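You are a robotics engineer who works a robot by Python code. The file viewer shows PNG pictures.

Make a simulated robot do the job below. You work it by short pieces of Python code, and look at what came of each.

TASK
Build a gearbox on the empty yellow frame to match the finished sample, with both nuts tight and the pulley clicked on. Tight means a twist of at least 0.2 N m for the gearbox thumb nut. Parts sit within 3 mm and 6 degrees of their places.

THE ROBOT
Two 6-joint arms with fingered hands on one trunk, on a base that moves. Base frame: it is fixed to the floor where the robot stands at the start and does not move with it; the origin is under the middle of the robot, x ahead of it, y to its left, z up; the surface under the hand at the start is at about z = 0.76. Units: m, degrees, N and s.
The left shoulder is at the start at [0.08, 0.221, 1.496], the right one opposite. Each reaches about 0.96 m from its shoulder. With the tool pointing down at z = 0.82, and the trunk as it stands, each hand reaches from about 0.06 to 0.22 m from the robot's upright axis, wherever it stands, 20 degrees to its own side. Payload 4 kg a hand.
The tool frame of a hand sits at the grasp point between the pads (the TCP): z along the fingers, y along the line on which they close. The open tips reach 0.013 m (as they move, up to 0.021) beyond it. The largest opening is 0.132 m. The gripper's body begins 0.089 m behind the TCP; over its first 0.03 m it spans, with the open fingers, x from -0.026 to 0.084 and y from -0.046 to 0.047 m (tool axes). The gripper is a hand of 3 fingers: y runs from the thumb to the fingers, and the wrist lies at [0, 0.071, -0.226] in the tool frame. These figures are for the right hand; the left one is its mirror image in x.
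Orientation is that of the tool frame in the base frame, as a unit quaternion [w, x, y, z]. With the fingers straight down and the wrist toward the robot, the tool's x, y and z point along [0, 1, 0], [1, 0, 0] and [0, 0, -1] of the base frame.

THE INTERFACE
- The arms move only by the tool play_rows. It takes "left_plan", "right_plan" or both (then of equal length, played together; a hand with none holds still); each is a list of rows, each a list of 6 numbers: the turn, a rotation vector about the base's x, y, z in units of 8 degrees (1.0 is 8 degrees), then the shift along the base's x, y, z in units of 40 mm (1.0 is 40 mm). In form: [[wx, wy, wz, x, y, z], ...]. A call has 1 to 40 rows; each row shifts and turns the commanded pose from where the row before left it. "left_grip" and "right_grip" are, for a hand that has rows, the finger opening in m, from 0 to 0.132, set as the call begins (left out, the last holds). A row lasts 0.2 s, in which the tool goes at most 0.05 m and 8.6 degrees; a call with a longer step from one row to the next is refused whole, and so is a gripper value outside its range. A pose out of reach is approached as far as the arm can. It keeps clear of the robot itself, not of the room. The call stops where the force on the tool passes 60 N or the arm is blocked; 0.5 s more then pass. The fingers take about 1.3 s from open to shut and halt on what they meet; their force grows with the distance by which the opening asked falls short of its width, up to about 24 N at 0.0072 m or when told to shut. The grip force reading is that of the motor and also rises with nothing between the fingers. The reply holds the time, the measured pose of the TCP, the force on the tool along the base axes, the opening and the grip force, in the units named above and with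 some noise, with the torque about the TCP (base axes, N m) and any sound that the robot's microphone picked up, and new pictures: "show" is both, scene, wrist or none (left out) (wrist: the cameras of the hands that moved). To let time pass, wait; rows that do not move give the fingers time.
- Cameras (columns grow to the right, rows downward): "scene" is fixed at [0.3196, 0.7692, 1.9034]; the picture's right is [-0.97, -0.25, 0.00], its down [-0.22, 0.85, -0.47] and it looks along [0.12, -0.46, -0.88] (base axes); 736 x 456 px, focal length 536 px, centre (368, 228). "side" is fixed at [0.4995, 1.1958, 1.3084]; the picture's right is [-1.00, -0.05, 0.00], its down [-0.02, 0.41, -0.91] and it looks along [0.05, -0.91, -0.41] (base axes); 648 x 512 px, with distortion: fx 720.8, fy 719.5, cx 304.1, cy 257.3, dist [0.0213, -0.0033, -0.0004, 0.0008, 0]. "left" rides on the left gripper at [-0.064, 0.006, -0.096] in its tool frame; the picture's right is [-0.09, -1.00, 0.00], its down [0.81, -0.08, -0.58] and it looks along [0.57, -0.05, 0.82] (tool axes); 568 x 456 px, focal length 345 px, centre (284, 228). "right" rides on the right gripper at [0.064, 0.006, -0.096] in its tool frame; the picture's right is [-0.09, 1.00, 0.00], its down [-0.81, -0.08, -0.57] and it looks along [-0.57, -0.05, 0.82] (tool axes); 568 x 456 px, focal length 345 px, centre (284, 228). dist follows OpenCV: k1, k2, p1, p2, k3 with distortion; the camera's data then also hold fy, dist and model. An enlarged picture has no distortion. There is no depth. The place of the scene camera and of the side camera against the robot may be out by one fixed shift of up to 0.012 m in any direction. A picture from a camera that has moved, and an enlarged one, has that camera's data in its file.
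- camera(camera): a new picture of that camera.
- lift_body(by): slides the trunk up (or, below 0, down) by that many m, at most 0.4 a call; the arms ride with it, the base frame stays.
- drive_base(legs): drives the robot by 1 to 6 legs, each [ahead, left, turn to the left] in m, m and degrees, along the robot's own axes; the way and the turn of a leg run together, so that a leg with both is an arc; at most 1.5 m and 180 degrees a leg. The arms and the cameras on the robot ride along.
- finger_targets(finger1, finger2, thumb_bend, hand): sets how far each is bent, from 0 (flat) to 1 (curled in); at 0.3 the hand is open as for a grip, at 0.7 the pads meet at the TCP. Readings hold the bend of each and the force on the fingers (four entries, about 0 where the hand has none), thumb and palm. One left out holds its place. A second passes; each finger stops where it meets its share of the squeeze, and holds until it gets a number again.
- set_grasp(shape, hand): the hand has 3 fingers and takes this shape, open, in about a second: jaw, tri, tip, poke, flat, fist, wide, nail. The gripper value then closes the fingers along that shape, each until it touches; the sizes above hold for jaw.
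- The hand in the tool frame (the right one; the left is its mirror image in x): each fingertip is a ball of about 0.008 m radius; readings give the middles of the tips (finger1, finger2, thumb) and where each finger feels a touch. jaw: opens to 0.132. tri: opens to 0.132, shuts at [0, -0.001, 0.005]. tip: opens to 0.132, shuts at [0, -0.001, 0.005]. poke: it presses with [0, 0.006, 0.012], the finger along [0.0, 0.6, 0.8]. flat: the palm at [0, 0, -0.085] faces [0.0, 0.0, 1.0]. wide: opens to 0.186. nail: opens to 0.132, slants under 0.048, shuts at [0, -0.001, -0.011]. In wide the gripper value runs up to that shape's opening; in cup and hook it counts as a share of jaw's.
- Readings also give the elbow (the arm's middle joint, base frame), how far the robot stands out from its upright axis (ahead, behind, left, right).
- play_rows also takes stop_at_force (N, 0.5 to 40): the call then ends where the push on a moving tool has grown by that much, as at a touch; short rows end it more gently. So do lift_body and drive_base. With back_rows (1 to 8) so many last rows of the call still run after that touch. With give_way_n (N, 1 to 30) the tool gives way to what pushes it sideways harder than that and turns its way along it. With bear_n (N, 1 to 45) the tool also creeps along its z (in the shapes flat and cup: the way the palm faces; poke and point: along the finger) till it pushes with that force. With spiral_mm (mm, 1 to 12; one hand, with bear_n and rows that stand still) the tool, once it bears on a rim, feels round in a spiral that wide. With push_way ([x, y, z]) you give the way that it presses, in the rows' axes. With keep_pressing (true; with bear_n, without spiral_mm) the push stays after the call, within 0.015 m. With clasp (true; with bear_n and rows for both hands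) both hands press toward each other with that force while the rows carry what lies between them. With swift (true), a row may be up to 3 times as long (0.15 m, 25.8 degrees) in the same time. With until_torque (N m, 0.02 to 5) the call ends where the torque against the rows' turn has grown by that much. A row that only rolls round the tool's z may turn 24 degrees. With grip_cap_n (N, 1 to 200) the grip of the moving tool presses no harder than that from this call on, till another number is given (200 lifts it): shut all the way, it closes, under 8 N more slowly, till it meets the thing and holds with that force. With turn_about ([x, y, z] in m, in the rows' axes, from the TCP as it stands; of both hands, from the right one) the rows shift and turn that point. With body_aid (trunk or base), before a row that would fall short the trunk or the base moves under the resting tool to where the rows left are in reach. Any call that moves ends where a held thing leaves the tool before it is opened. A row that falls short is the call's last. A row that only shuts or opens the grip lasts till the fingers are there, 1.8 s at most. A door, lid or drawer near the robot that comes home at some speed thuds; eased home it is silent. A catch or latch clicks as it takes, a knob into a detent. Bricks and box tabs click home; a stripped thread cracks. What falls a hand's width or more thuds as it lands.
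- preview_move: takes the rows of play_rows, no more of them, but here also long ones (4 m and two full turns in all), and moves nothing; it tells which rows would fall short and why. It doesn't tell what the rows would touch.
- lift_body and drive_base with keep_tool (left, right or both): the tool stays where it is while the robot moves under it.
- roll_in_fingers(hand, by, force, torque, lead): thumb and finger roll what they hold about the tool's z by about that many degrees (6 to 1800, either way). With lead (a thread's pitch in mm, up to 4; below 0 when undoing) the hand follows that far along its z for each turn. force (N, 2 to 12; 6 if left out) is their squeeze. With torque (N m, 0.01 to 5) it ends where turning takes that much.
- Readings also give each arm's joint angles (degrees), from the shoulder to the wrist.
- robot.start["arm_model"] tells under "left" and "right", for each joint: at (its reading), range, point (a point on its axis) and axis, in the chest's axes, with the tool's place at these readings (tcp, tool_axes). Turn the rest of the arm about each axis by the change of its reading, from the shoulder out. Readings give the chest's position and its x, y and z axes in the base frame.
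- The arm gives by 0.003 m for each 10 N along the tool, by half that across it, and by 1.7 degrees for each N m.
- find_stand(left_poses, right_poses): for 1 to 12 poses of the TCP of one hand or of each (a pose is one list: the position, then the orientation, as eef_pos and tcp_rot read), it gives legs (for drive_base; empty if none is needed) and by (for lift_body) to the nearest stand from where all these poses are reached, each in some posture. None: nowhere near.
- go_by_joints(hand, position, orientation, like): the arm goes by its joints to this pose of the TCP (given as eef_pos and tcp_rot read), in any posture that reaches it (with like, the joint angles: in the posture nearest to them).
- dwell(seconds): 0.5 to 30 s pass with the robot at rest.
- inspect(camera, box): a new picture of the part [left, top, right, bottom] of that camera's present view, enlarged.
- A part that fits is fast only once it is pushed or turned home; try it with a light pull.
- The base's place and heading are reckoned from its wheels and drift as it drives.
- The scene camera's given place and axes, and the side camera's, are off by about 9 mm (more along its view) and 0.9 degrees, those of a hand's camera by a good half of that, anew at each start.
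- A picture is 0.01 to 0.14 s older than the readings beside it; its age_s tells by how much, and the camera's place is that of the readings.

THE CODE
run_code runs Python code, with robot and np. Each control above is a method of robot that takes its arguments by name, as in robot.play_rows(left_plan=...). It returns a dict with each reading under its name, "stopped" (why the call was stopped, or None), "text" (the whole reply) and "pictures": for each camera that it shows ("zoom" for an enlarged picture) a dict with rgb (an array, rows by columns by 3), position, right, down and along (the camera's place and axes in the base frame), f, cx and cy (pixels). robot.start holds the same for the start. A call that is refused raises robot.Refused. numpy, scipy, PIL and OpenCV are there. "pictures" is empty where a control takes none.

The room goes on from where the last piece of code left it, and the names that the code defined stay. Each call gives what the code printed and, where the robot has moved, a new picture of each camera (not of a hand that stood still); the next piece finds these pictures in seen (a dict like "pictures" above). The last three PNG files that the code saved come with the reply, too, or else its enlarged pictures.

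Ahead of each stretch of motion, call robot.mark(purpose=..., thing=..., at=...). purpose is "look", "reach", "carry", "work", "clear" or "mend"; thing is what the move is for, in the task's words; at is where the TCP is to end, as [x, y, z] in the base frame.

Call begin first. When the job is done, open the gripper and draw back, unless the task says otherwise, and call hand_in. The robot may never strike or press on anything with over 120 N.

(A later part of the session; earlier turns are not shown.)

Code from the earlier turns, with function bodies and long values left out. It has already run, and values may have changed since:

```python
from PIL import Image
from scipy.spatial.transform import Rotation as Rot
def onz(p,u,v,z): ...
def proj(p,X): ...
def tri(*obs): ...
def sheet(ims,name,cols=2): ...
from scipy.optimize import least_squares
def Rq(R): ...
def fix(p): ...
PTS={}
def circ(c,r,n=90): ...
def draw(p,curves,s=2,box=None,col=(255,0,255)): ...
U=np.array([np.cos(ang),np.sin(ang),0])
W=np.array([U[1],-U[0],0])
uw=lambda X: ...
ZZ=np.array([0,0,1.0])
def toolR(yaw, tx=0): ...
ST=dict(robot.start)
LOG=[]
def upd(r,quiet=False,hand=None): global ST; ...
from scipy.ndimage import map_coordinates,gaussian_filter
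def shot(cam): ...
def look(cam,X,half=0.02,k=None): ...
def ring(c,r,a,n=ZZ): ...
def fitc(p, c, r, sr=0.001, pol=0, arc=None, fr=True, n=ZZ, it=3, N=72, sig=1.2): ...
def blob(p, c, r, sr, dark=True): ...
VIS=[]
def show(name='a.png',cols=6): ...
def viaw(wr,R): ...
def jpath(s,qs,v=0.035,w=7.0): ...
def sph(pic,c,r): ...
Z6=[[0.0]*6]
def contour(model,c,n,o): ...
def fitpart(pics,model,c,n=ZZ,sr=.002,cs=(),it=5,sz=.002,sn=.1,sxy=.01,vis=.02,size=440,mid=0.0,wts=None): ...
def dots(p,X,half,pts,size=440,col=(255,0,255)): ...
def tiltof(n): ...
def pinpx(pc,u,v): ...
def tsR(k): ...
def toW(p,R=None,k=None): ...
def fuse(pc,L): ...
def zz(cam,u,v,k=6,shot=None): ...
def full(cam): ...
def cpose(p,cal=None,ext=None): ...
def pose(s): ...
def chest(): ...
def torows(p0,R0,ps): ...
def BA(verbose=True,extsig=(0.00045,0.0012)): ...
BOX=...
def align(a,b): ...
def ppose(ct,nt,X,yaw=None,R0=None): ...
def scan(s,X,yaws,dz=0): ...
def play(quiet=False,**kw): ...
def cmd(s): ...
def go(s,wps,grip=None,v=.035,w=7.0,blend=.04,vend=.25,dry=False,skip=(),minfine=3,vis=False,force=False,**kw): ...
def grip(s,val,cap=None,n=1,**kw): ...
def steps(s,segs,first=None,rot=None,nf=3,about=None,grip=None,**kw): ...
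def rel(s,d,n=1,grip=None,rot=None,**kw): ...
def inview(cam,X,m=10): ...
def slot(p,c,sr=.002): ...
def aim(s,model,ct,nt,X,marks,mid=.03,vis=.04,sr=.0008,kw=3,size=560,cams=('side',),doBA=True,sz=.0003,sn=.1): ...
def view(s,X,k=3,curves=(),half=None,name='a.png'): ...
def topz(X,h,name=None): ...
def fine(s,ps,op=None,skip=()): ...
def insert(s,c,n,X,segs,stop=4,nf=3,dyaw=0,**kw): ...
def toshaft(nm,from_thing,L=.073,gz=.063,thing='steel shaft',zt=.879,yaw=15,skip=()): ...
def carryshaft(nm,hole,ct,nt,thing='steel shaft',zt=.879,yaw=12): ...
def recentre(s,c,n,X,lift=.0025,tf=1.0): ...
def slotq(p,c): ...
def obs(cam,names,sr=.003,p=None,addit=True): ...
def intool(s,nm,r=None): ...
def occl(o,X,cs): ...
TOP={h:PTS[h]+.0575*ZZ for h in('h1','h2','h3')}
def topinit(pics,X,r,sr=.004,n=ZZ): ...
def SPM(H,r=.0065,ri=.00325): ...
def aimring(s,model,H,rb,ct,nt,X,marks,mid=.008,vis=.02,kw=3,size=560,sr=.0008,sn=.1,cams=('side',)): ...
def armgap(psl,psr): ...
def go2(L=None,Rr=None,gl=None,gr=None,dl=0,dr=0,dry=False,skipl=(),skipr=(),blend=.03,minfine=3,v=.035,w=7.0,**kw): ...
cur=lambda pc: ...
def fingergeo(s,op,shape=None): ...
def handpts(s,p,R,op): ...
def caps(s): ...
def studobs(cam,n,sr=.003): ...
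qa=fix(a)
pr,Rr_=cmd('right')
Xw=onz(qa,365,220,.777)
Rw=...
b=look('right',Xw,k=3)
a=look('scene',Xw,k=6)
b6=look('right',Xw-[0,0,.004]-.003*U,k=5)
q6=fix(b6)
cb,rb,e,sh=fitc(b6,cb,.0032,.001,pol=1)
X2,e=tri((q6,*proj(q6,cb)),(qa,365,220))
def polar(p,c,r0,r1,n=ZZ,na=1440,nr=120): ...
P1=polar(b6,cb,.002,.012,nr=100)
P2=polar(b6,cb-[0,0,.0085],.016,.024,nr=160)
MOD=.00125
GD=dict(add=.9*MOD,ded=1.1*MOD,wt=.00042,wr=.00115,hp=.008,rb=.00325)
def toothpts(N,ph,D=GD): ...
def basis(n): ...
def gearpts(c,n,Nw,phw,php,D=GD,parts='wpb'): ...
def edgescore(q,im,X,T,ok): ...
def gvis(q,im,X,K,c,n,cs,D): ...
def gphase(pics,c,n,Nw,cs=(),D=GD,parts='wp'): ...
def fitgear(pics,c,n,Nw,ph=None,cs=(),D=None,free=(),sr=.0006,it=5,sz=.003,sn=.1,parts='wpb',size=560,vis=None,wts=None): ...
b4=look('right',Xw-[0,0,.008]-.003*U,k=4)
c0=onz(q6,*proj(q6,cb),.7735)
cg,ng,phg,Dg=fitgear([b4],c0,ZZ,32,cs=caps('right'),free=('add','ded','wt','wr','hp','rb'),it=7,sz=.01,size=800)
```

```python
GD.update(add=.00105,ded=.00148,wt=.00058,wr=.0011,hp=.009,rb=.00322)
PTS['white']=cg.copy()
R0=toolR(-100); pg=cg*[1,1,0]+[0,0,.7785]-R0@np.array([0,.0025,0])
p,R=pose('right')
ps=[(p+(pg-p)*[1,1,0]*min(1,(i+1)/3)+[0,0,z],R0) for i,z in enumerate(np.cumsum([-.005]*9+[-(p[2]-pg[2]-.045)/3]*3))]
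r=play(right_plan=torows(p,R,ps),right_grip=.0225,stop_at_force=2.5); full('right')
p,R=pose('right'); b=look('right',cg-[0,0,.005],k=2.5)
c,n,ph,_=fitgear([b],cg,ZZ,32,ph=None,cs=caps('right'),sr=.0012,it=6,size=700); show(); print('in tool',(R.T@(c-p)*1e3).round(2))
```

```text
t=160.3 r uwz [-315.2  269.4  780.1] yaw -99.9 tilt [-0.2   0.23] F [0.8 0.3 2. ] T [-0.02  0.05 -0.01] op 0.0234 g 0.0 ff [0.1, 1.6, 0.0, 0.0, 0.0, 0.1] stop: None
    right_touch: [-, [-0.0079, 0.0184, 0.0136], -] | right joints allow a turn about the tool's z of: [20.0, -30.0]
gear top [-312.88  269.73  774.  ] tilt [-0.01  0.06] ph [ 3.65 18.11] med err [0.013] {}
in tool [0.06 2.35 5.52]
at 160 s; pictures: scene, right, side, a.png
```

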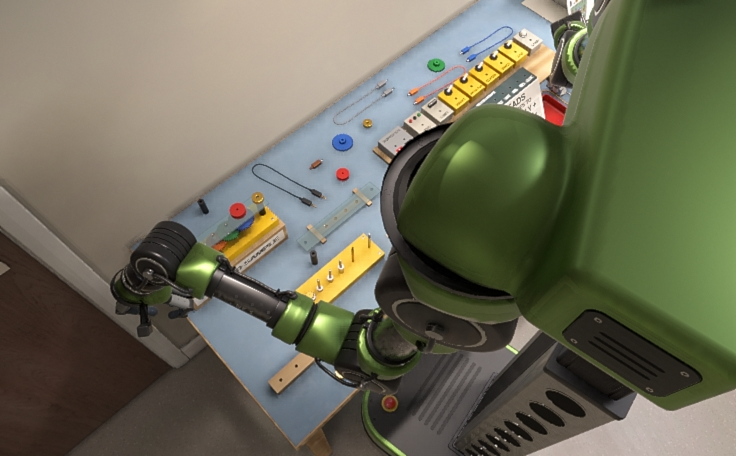

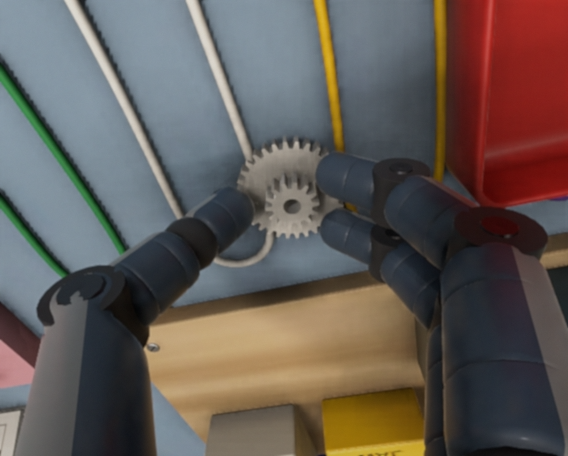

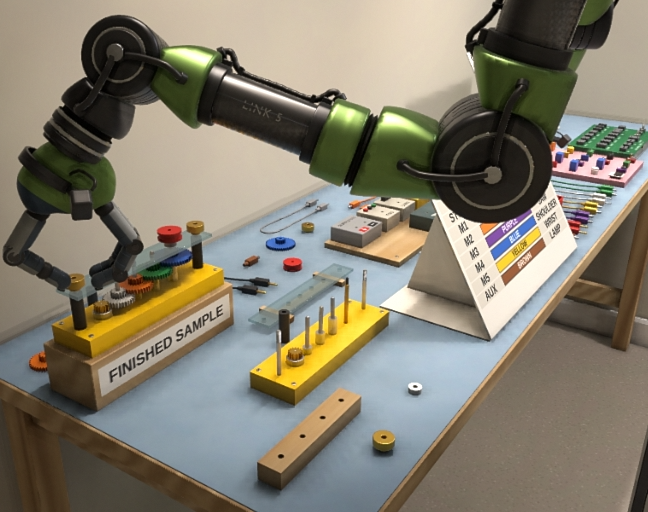

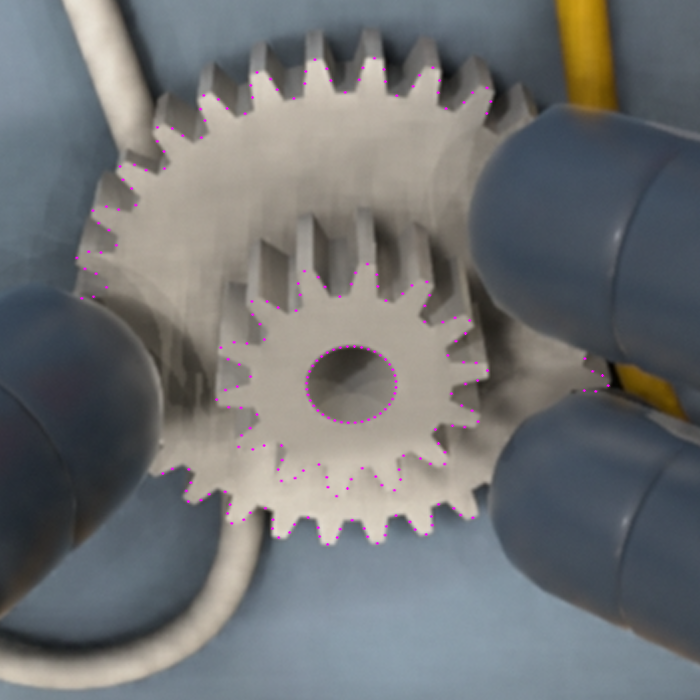

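```python
r=play(right_plan=Z6*2,right_grip=0.0,grip_cap_n=7,bear_n=2.5); print((np.array(ST['right_fingertips'])*1e3).round(1).tolist())
def gearin(s,Nw,c0,n0=ZZ,k=2.5,sr=.0015,pics=None,size=700):
    full(s); p,R=pose(s); b=look(s,c0-.005*n0,k=k)
    cb=blob(b,c0,.0032,.004); 
    c,n,ph,_=fitgear([b]+(pics or []),cb,n0,Nw,cs=caps(s),sr=sr,it=7,size=size); show(cols=2); print('in tool',(R.T@(c-p)*1e3).round(2),(R.T@n).round(3))
    e1,e2=basis(n); G=dict(ct=R.T@(c-p),nt=R.T@n,tw=R.T@(np.cos(ph[0])*e1+np.sin(ph[0])*e2),tp=R.T@(np.cos(ph[1])*e1+np.sin(ph[1])*e2),N=Nw,c=c,n=n,ph=ph); return G
G=gearin('right',32,c)
```

```text
t=161.6 r uwz [-315.   269.3  780. ] yaw -99.9 tilt [-0.11  0.1 ] F [-0.9  0.8  1.8] T [-0.01 -0.08  0.01] op 0.0105 g 7.3 ff [4.4, 3.1, 0.0, 0.0, 6.6, 0.0] stop: None
    left_mean force: [0.09, -0.16, -0.09] | right_mean force: [0.11, 0.1, 3.17] | right_touch: [[0.0068, 0.0082, 0.0073], [-0.0062, 0.0078, 0.0072], [-0.0013, -0.0186, 0.0152]] | right joints allow a turn about the tool's z of: [20.0, -30.0]
[[12.1, 9.7, 4.9], [-11.5, 9.0, 5.0], [0.4, -17.2, 3.8]]
gear top [-313.48  269.59  773.96] tilt [-0.08 -0.04] ph [ 3.91 18.36] med err [0.013] {}
in tool [-0.01  1.6   5.49] [ 0.003  0.    -1.   ]
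at 162 s; pictures: scene, right, side, a.png
```

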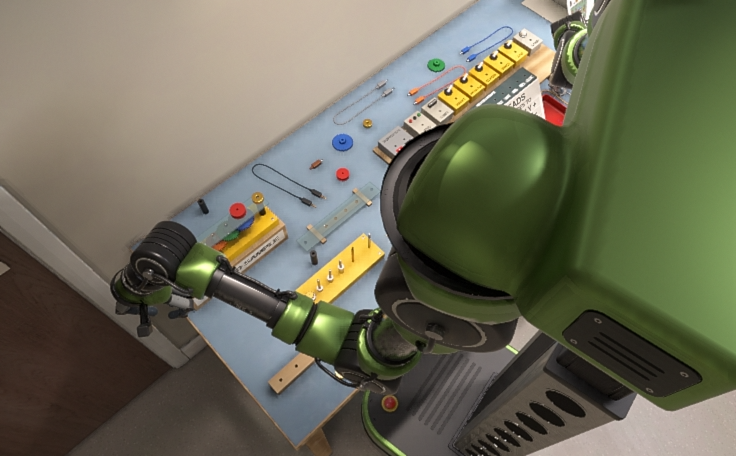

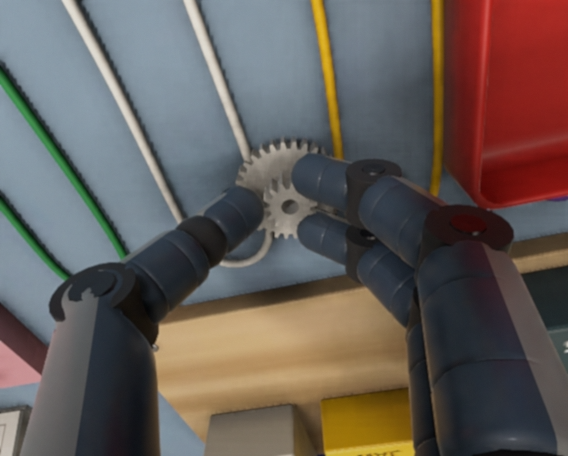

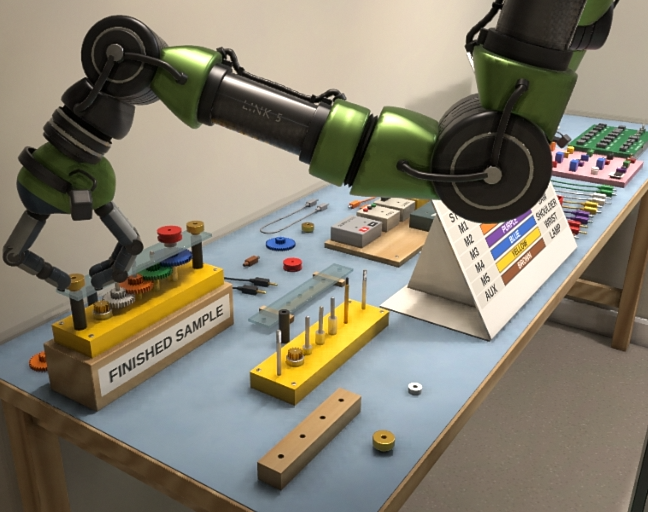

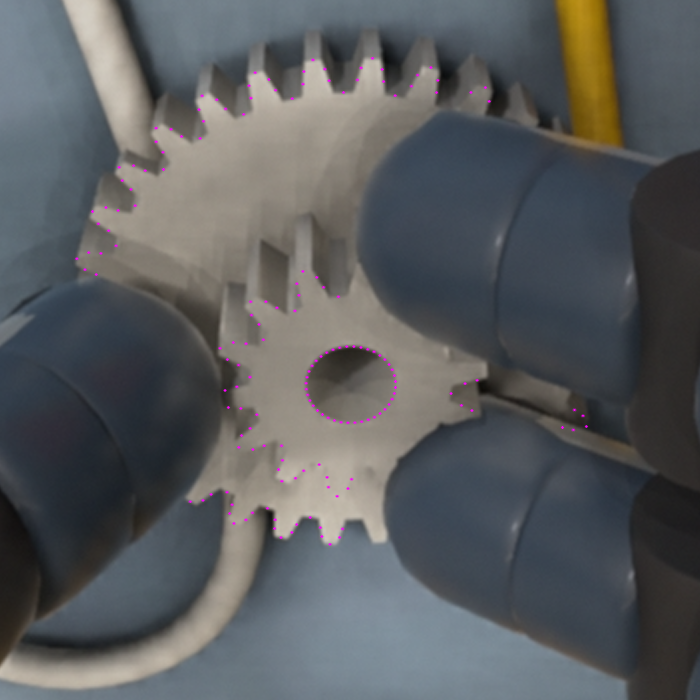

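```python
robot.mark(purpose='mend',thing='white gear',at=[float(x) for x in pose('right')[0]])
p,R=pose('right'); piv=p+R@np.array([0,.010,.0136])
for sg in (1,-1):
    Rt=Rot.from_rotvec(sg*np.radians(4.5)*R[:,0]).as_matrix()
    if (Rt@(R@np.array([0,-.028,0])))[2]>(R@np.array([0,-.028,0]))[2]: break
print(sg)
ps=[(p,R)]+[(piv+Rot.from_rotvec(t*sg*np.radians(4.5)*R[:,0]).as_matrix()@(p-piv)+[0,0,-.0002],Rot.from_rotvec(t*sg*np.radians(4.5)*R[:,0]).as_matrix()@R) for t in(.5,1)]
r=play(right_plan=torows(p,R,ps),right_grip=.0145)
r=grip('right',0.0,cap=7)
G=gearin('right',32,G['c'])
```

```text
1
t=163.1 r uwz [-313.9  271.3  782.2] yaw -99.9 tilt [4.66 0.73] F [ 0.4 -0.8  2.2] T [0.01 0.02 0.  ] op 0.0164 g 0.1 ff [2.1, 0.9, 0.1, 0.1, 0.1, 0.1] stop: None
    right_touch: [[0.0113, 0.0153, 0.0148], [-0.0116, 0.0148, 0.0148], -] | right joints allow a turn about the tool's z of: [30.0, -30.0]
t=164.2 r uwz [-314.7  270.5  779. ] yaw -99.9 tilt [4.66 0.73] F [-0.2 -0.1  1.7] T [ 0.04  0.03 -0.06] op 0.0084 g 6.9 ff [3.6, 2.5, 0.1, 0.1, 5.5, 0.1] stop: None
    left_mean force: [0.33, 0.12, -0.22] | right_mean force: [0.09, 0.26, 2.36] | right_touch: [[0.0071, 0.0082, 0.0068], [-0.0061, 0.0073, 0.0049], [-0.0005, -0.0065, 0.0057]] | right joints allow a turn about the tool's z of: [30.0, -30.0]
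   meas-cmd [-0.8  1.1 -1.5]
   tips [[12.5, 9.9, 5.3], [-12.1, 11.2, 4.3], [-0.8, -12.0, 3.3]]
gear top [-312.39  271.42  772.44] tilt [ 0.1  -0.11] ph [ 5.82 20.52] med err [0.014] {}
in tool [0.03 2.73 6.25] [ 0.001 -0.081 -0.997]
at 164 s; pictures: scene, right, side, a.png
```

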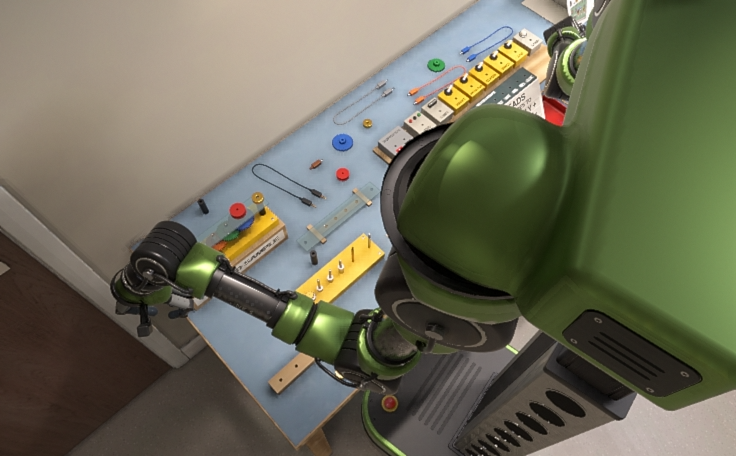

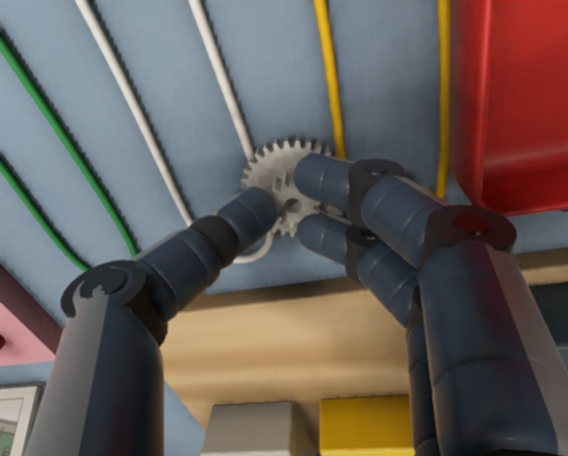

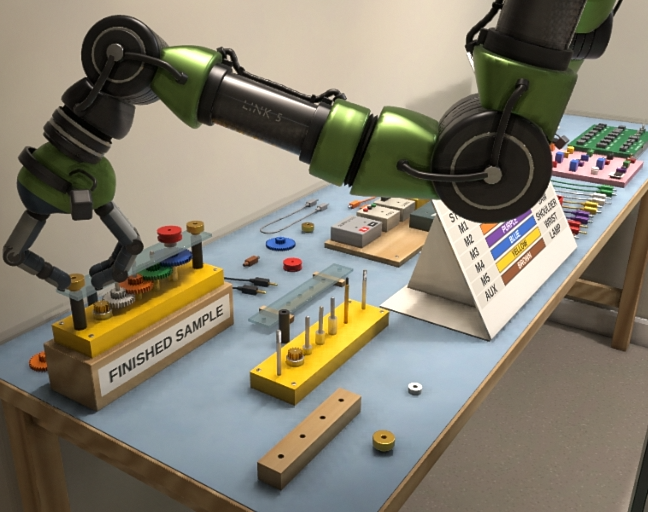

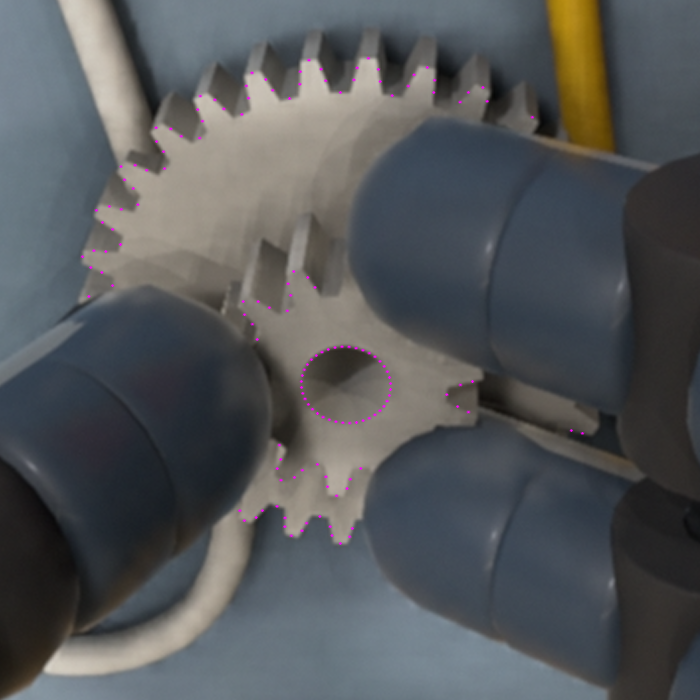

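```python
robot.mark(purpose='carry',thing='white gear onto the first shaft',at=[float(x) for x in TOP['h1']+[0,0,.025]])
r=steps('right',[(6,2),(24,3)])
p,R=pose('right'); G2=gearin('right',32,p+R@G['ct'],R@G['nt'])
```

```text
t=165.7 r uwz [-312.4  270.7  795.5] yaw -99.8 tilt [4.55 0.74] F [ 0.4 -0.5  0.5] T [0.   0.02 0.05] op 0.0 g 3.5 ff [0.1, 0.1, 0.1, 0.0, 0.0, 0.0] stop: stopped in row 5 (right hand): the held thing left the tool; the commanded pose is now the measured one
    right joints allow a turn about the tool's z of: [40.0, -30.0] | stopped in row 5 (right hand): the held thing left the tool; the commanded pose is now the measured one
gear top [-314.04  267.5   788.79] tilt [-9.83  1.57] ph [6.18 3.13] med err [0.106] {}
in tool [ 3.13 -0.66  6.69] [-0.057 -0.243 -0.968]
at 166 s; pictures: scene, right, side, a.png
```

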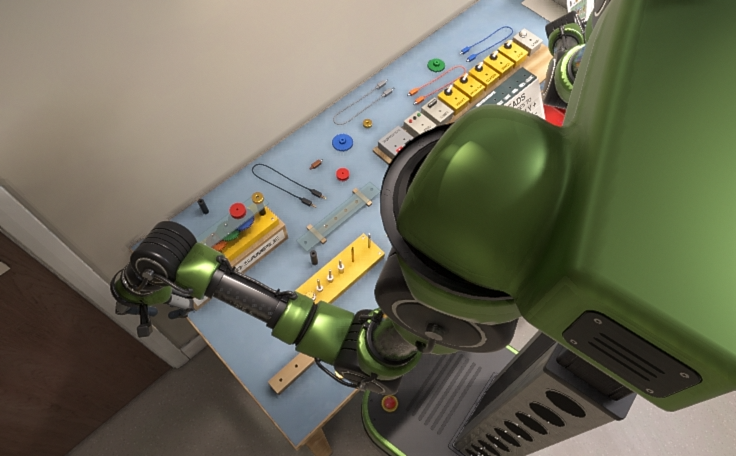

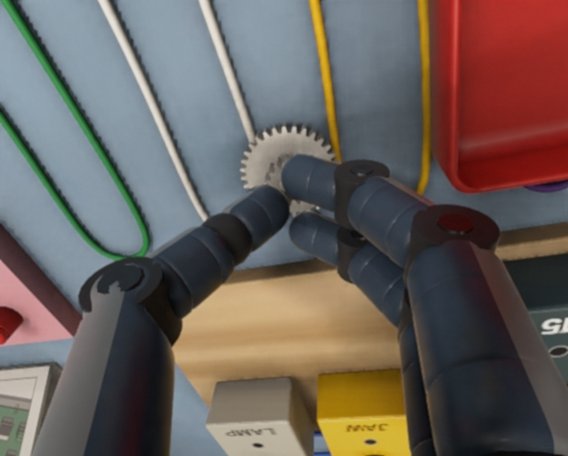

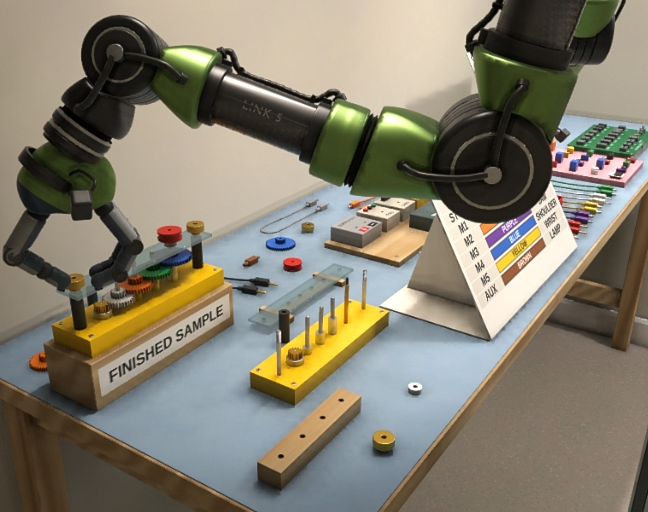

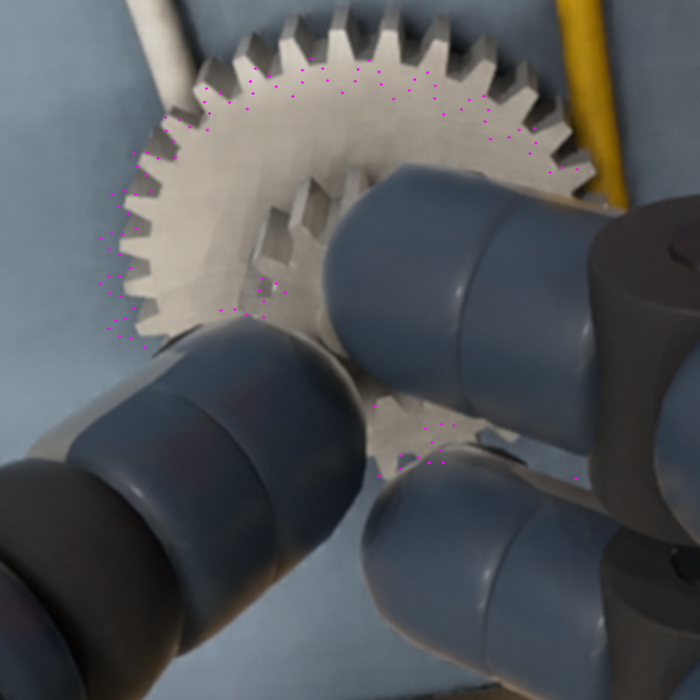

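```python
pl,Rl=pose('left'); tips=np.array(ST['left_fingertips']); print(tips*1e3)
a=look('side',pl+Rl@[0,0,-.011],k=6); b=look('left',pl+Rl@[0,0,-.011],k=2.5)
def tcirc(t,r): 
    an=np.linspace(0,2*np.pi,60); return pl+(np.array(t)+r*np.stack([0*an,np.cos(an),np.sin(an)],1))@Rl.T
cv=[tcirc(t,.008) for t in tips]+[pl+np.array([[x,-.03,0],[x,.03,0]])@Rl.T for x in(-.012,0,.012)]
sheet([draw(a,cv,s=2)[200:850,200:1100],draw(a,[],s=2)[200:850,200:1100]],'a.png',1)
sheet([draw(b,cv,s=2)],'b.png',1)
for l in LOG[-5:]: print(l['clock'],l['right_opening'],l['right_finger forces'],l.get('right_finger bends'),[k for k in l if k.startswith('right')] if l is LOG[-1] else '')
```

```text
[[-11.8  16.2 -11.3]
 [ 12.3  16.5 -10.7]
 [  0.2 -18.7 -10.8]]
160.3 0.0234 [0.1, 1.6, 0.0, 0.0, 0.0, 0.1] None 
161.6 0.0105 [4.4, 3.1, 0.0, 0.0, 6.6, 0.0] None 
163.1 0.0164 [2.1, 0.9, 0.1, 0.1, 0.1, 0.1] None 
164.2 0.0084 [3.6, 2.5, 0.1, 0.1, 5.5, 0.1] None 
165.7 0.0 [0.1, 0.1, 0.1, 0.0, 0.0, 0.0] None ['right_eef_pos', 'right_tcp_rot', 'right_force', 'right_ft_torque', 'right_opening', 'right_grip_force', 'right_shape', 'right_bend', 'right_finger forces', 'right_fingertips', 'right_joint angles', 'right_elbow', "right joints allow a turn about the tool's z of"]
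at 166 s; pictures: a.png, b.png
```

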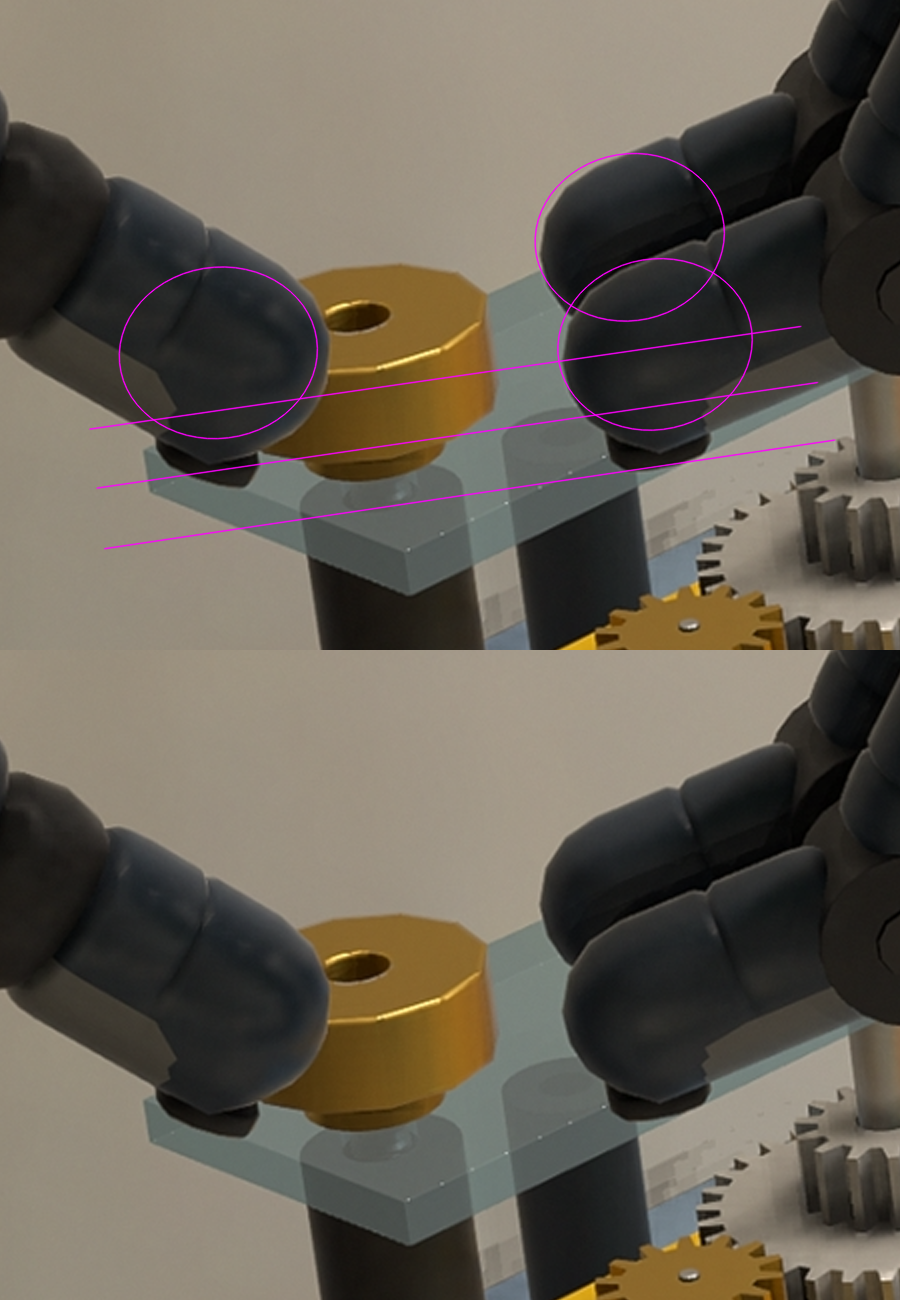

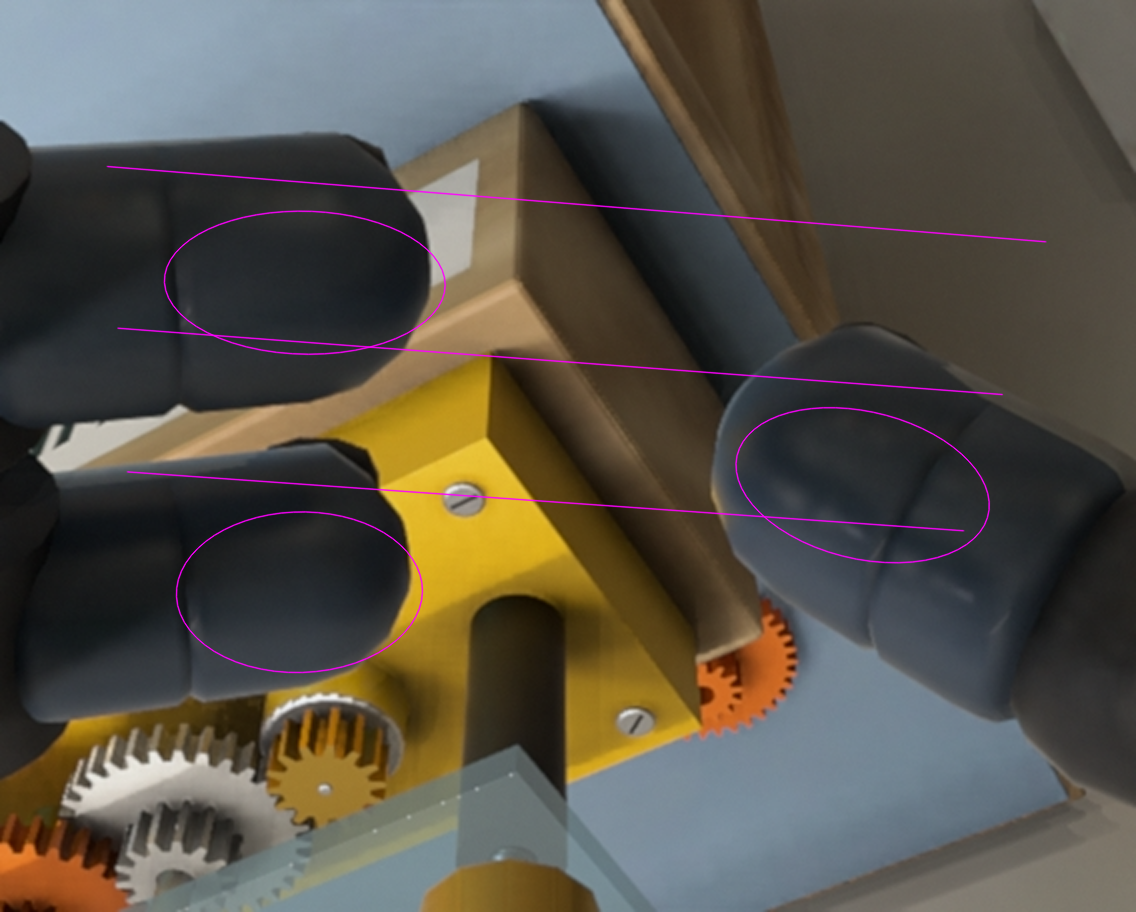

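```python
robot.mark(purpose='mend',thing='white gear',at=[float(x) for x in cg*[1,1,0]+[0,0,.764]])
p,R=cmd('right'); R0=toolR(-100)
go('right',[(cg*[1,1,0]+[0,0,.826]-R0@[0,.001,0],R0)],grip=.03)
upd(robot.set_grasp(shape='nail',hand='right'),hand='right')
b=look('right',cg-[0,0,.005],k=4); cb=blob(b,cg,.0032,.005)
c,n,ph,_=fitgear([b],cb,ZZ,32,cs=caps('right'),sr=.0012,it=6,size=600); show()
```

```text
right 3 rows; unreachable [] clear {'sign': (0.054, 0), 'sample': (0.554, 0), 'wall': (0.345, 0), 'col': (0.146, 2)} 
   q end [  70.   22.    0.   56.  -33.  -50. -125.] J4min 52 J6 -50..-46 |J7|max 125
   near (mm,row): {'tray': (7, 0), 'rig': (38, 0), 'sign2': (178, 2), 'sign': (185, 0), 'wall': (362, 0)}
t=166.9 r uwz [-316.1  269.7  824.6] yaw -99.9 tilt [ 0.05 -0.28] F [0.  0.8 0.1] T [-0.    0.01 -0.03] op 0.029 g 0.0 ff [0.0, 0.0, 0.0, 0.0, 0.0, 0.0] stop: None
    right joints allow a turn about the tool's z of: [50.0, -30.0]
   meas-cmd [-1.7 -0.4 -1.4]
   miss [-1.7  0.2 -0.9] q [70.5, 22.8, 0.0, 54.9, -32.2, -49.3, -125.6]
t=167.8 r uwz [-316.1  270.   824.5] yaw -99.9 tilt [ 0.05 -0.28] F [-0.7  0.9  0. ] T [-0.01 -0.02  0.02] op 0.1323 g 0.0 ff [0.1, 0.0, 0.0, 0.1, 0.1, 0.0] stop: None
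gear top [-314.58  270.7   774.17] tilt [-0.02 -0.08] ph [2.95 3.04] med err [0.012] {}
at 168 s; pictures: scene, right, side, a.png
```

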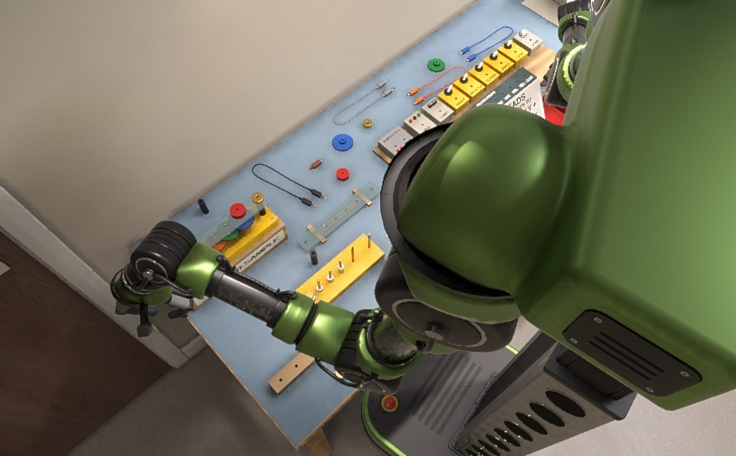

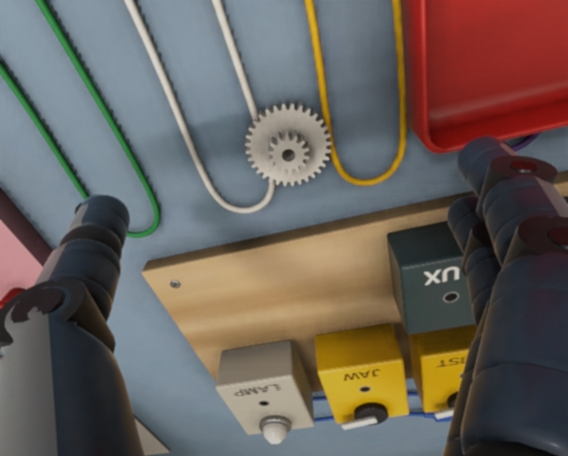

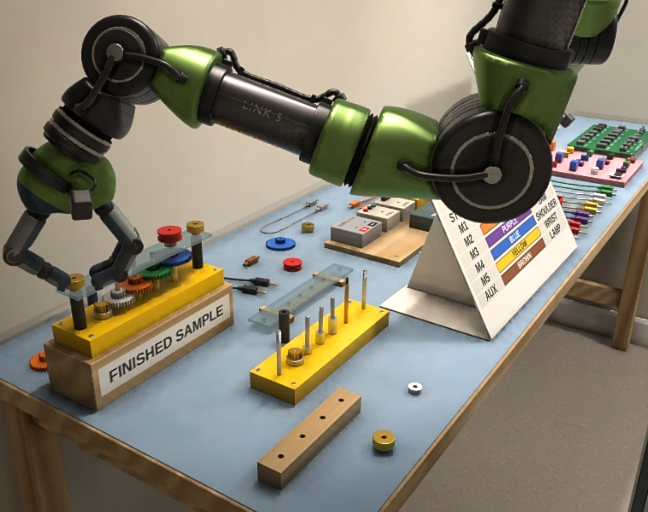

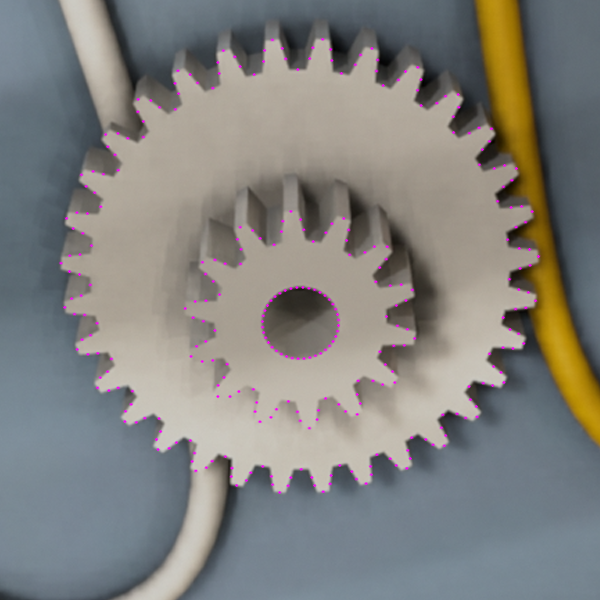

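```python
cg=c.copy(); PTS['white']=cg.copy()
def down_to(s,pg,R0,zs,grip=None,nf=3,**kw):
    p,R=pose(s); d=Rot.from_matrix(R0@R.T).as_rotvec()
    ps=[(p+(pg-p)*[1,1,0]*min(1,(i+1)/nf)+[0,0,z],Rot.from_rotvec(d*min(1,(i+1)/nf)).as_matrix()@R) for i,z in enumerate(np.cumsum(zs)/np.sum(zs)*(pg[2]-p[2]))]
    if grip is not None: kw[s+'_grip']=float(grip)
    r=play(**{s+'_plan':torows(p,R,ps)},**kw); full(s); return r
pg=cg*[1,1,0]+[0,0,.7665]-R0@np.array([0,.001,0])
down_to('right',pg,R0,[1,1.5,2,3,5,5,5,5,5,5,5,5,4,3,3],grip=.0205,stop_at_force=2.5)
print((np.array(ST['right_fingertips'])*1e3).round(1).tolist())
G=gearin('right',32,cg)
```

```text
t=171.4 r uwz [-314.2  270.1  765.6] yaw -99.9 tilt [0.25 0.15] F [-0.8 -0.6 -0.1] T [0.01 0.02 0.02] op 0.0204 g 0.0 ff [0.0, 0.1, 0.0, 0.0, 0.0, 0.0] stop: None
    right joints allow a turn about the tool's z of: [10.0, -30.0]
   meas-cmd [ 0.2  0.2 -1.4]
[[12.5, 17.8, -11.1], [-11.9, 17.8, -11.1], [0.2, -18.1, -12.0]]
gear top [-313.59  270.58  773.17] tilt [-0.08 -0.11] ph [2.91 2.92] med err [0.012] {}
in tool [-0.02  0.97 -7.51] [ 0.005 -0.006 -1.   ]
at 171 s; pictures: scene, right, side, a.png
```

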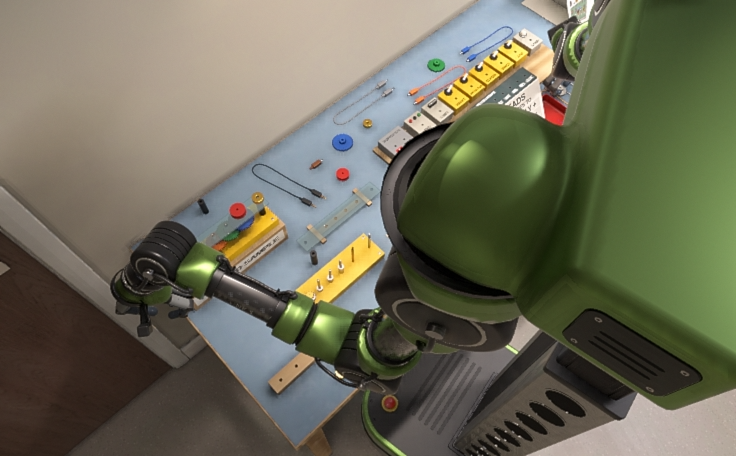

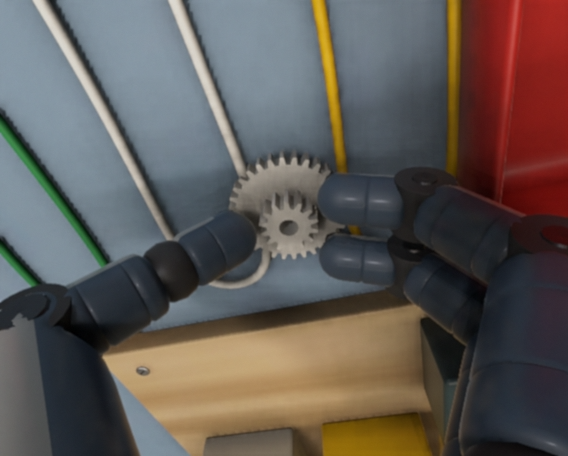

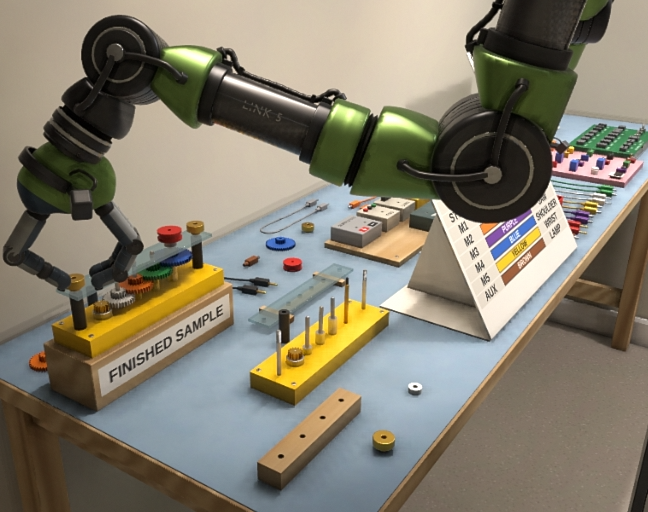

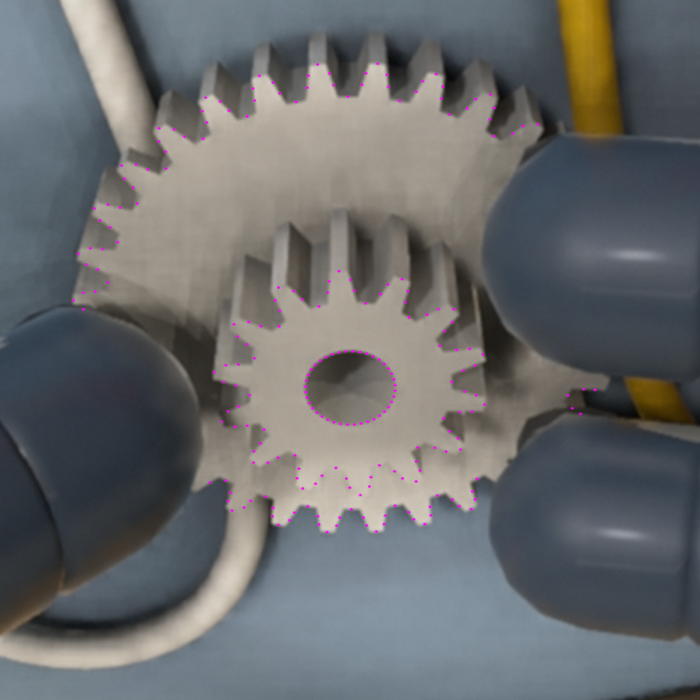

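```python
r=play(right_plan=Z6*4,bear_n=5); print((np.array(ST['right_fingertips'])*1e3).round(1).tolist())
G=gearin('right',32,G['c'])
```

```text
t=172.6 r uwz [-315.7  269.8  763. ] yaw -100.0 tilt [0.47 0.11] F [ 1.1 -0.8  4.8] T [-0.01 -0.1  -0.05] op 0.021 g 0.0 ff [0.2, 0.0, 0.0, 0.1, 4.7, 0.0] stop: None
    left_mean force: [-0.06, 0.02, -0.01] | right_mean force: [-0.26, 0.12, 2.35] | right_touch: [-, -, [0.0002, -0.0161, -0.0032]] | right joints allow a turn about the tool's z of: [10.0, -20.0]
[[12.5, 17.8, -11.1], [-11.9, 17.8, -11.1], [-0.3, -17.7, -13.2]]
gear top [-314.13  270.29  774.38] tilt [-0.1  -0.09] ph [2.95 2.94] med err [0.011] {}
in tool [  0.59   1.78 -11.46] [ 0.003 -0.012 -1.   ]
at 173 s; pictures: scene, right, side, a.png
```

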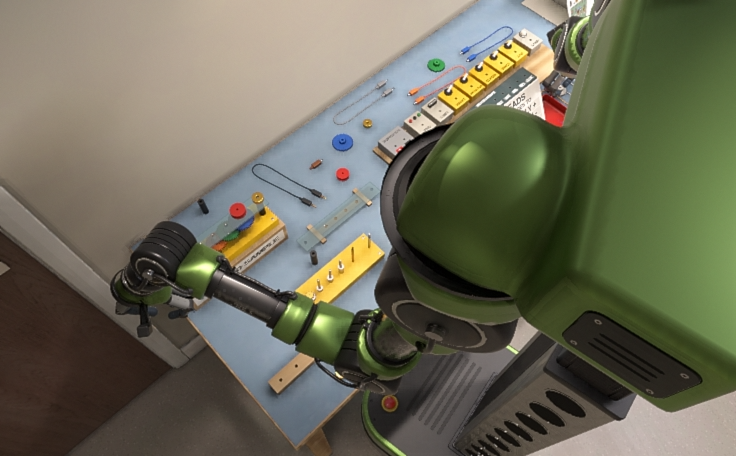

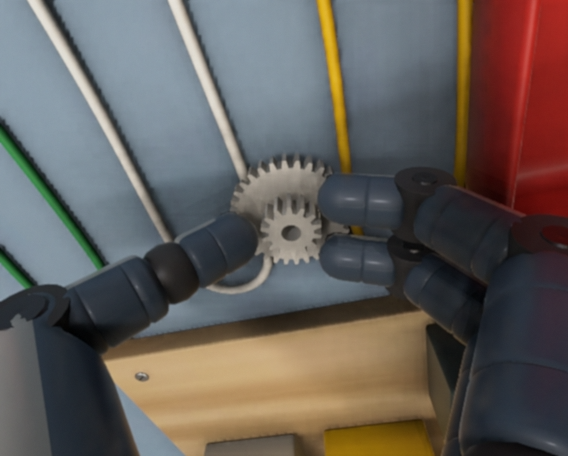

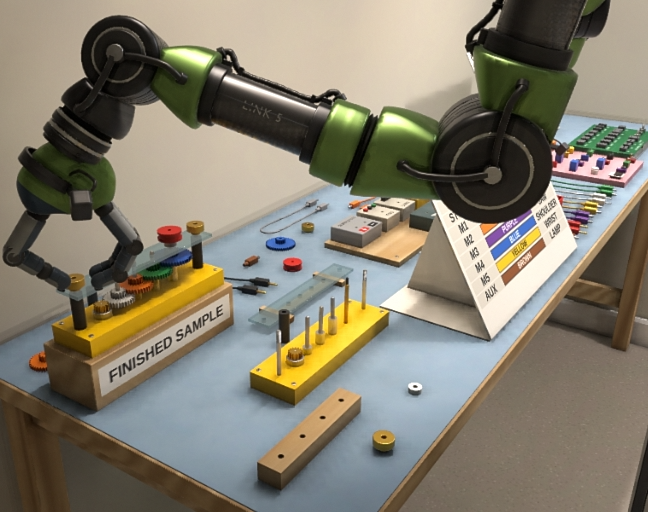

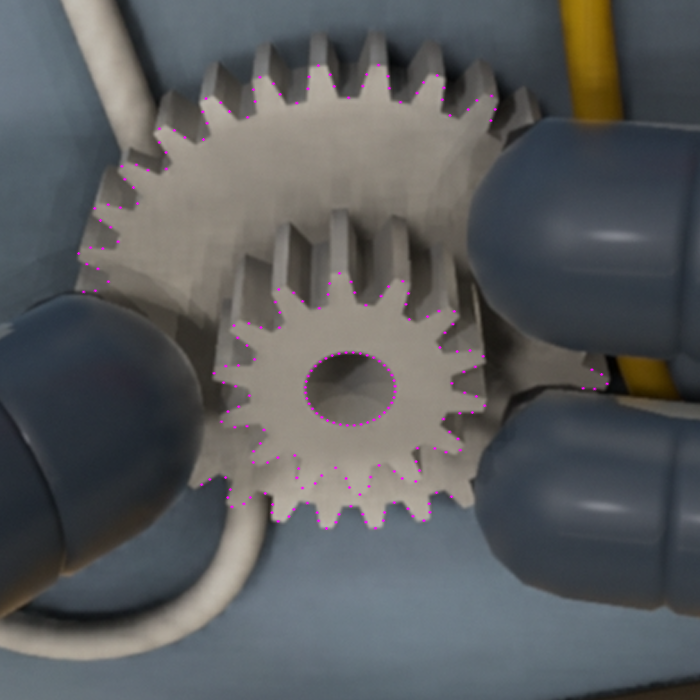

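```python
r=play(right_plan=Z6*2,right_grip=0.0,grip_cap_n=6,bear_n=5); print((np.array(ST['right_fingertips'])*1e3).round(1).tolist())
G=gearin('right',32,G['c'])
```

```text
t=173.7 r uwz [-315.7  270.4  761.5] yaw -100.0 tilt [0.47 0.11] F [ 0.9 -0.5  4.6] T [ 0.02 -0.02  0.01] op 0.0088 g 5.9 ff [3.4, 2.1, 0.0, 0.1, 6.1, 0.0] stop: None
    left_mean force: [0.2, -0.12, -0.51] | right_mean force: [-0.1, -0.41, 4.83] | right_touch: [[0.0073, 0.0081, -0.0048], [-0.0064, 0.0058, -0.0065], [-0.0014, -0.0071, -0.0065]] | right joints allow a turn about the tool's z of: [10.0, -20.0]
[[12.0, 12.8, -11.2], [-12.0, 11.0, -11.0], [-0.3, -11.8, -12.6]]
gear top [-312.13  271.41  773.03] tilt [-0.08 -0.04] ph [2.93 2.59] med err [0.012] {}
in tool [  0.85   3.55 -11.12] [ 0.001 -0.011 -1.   ]
at 174 s; pictures: scene, right, side, a.png
```

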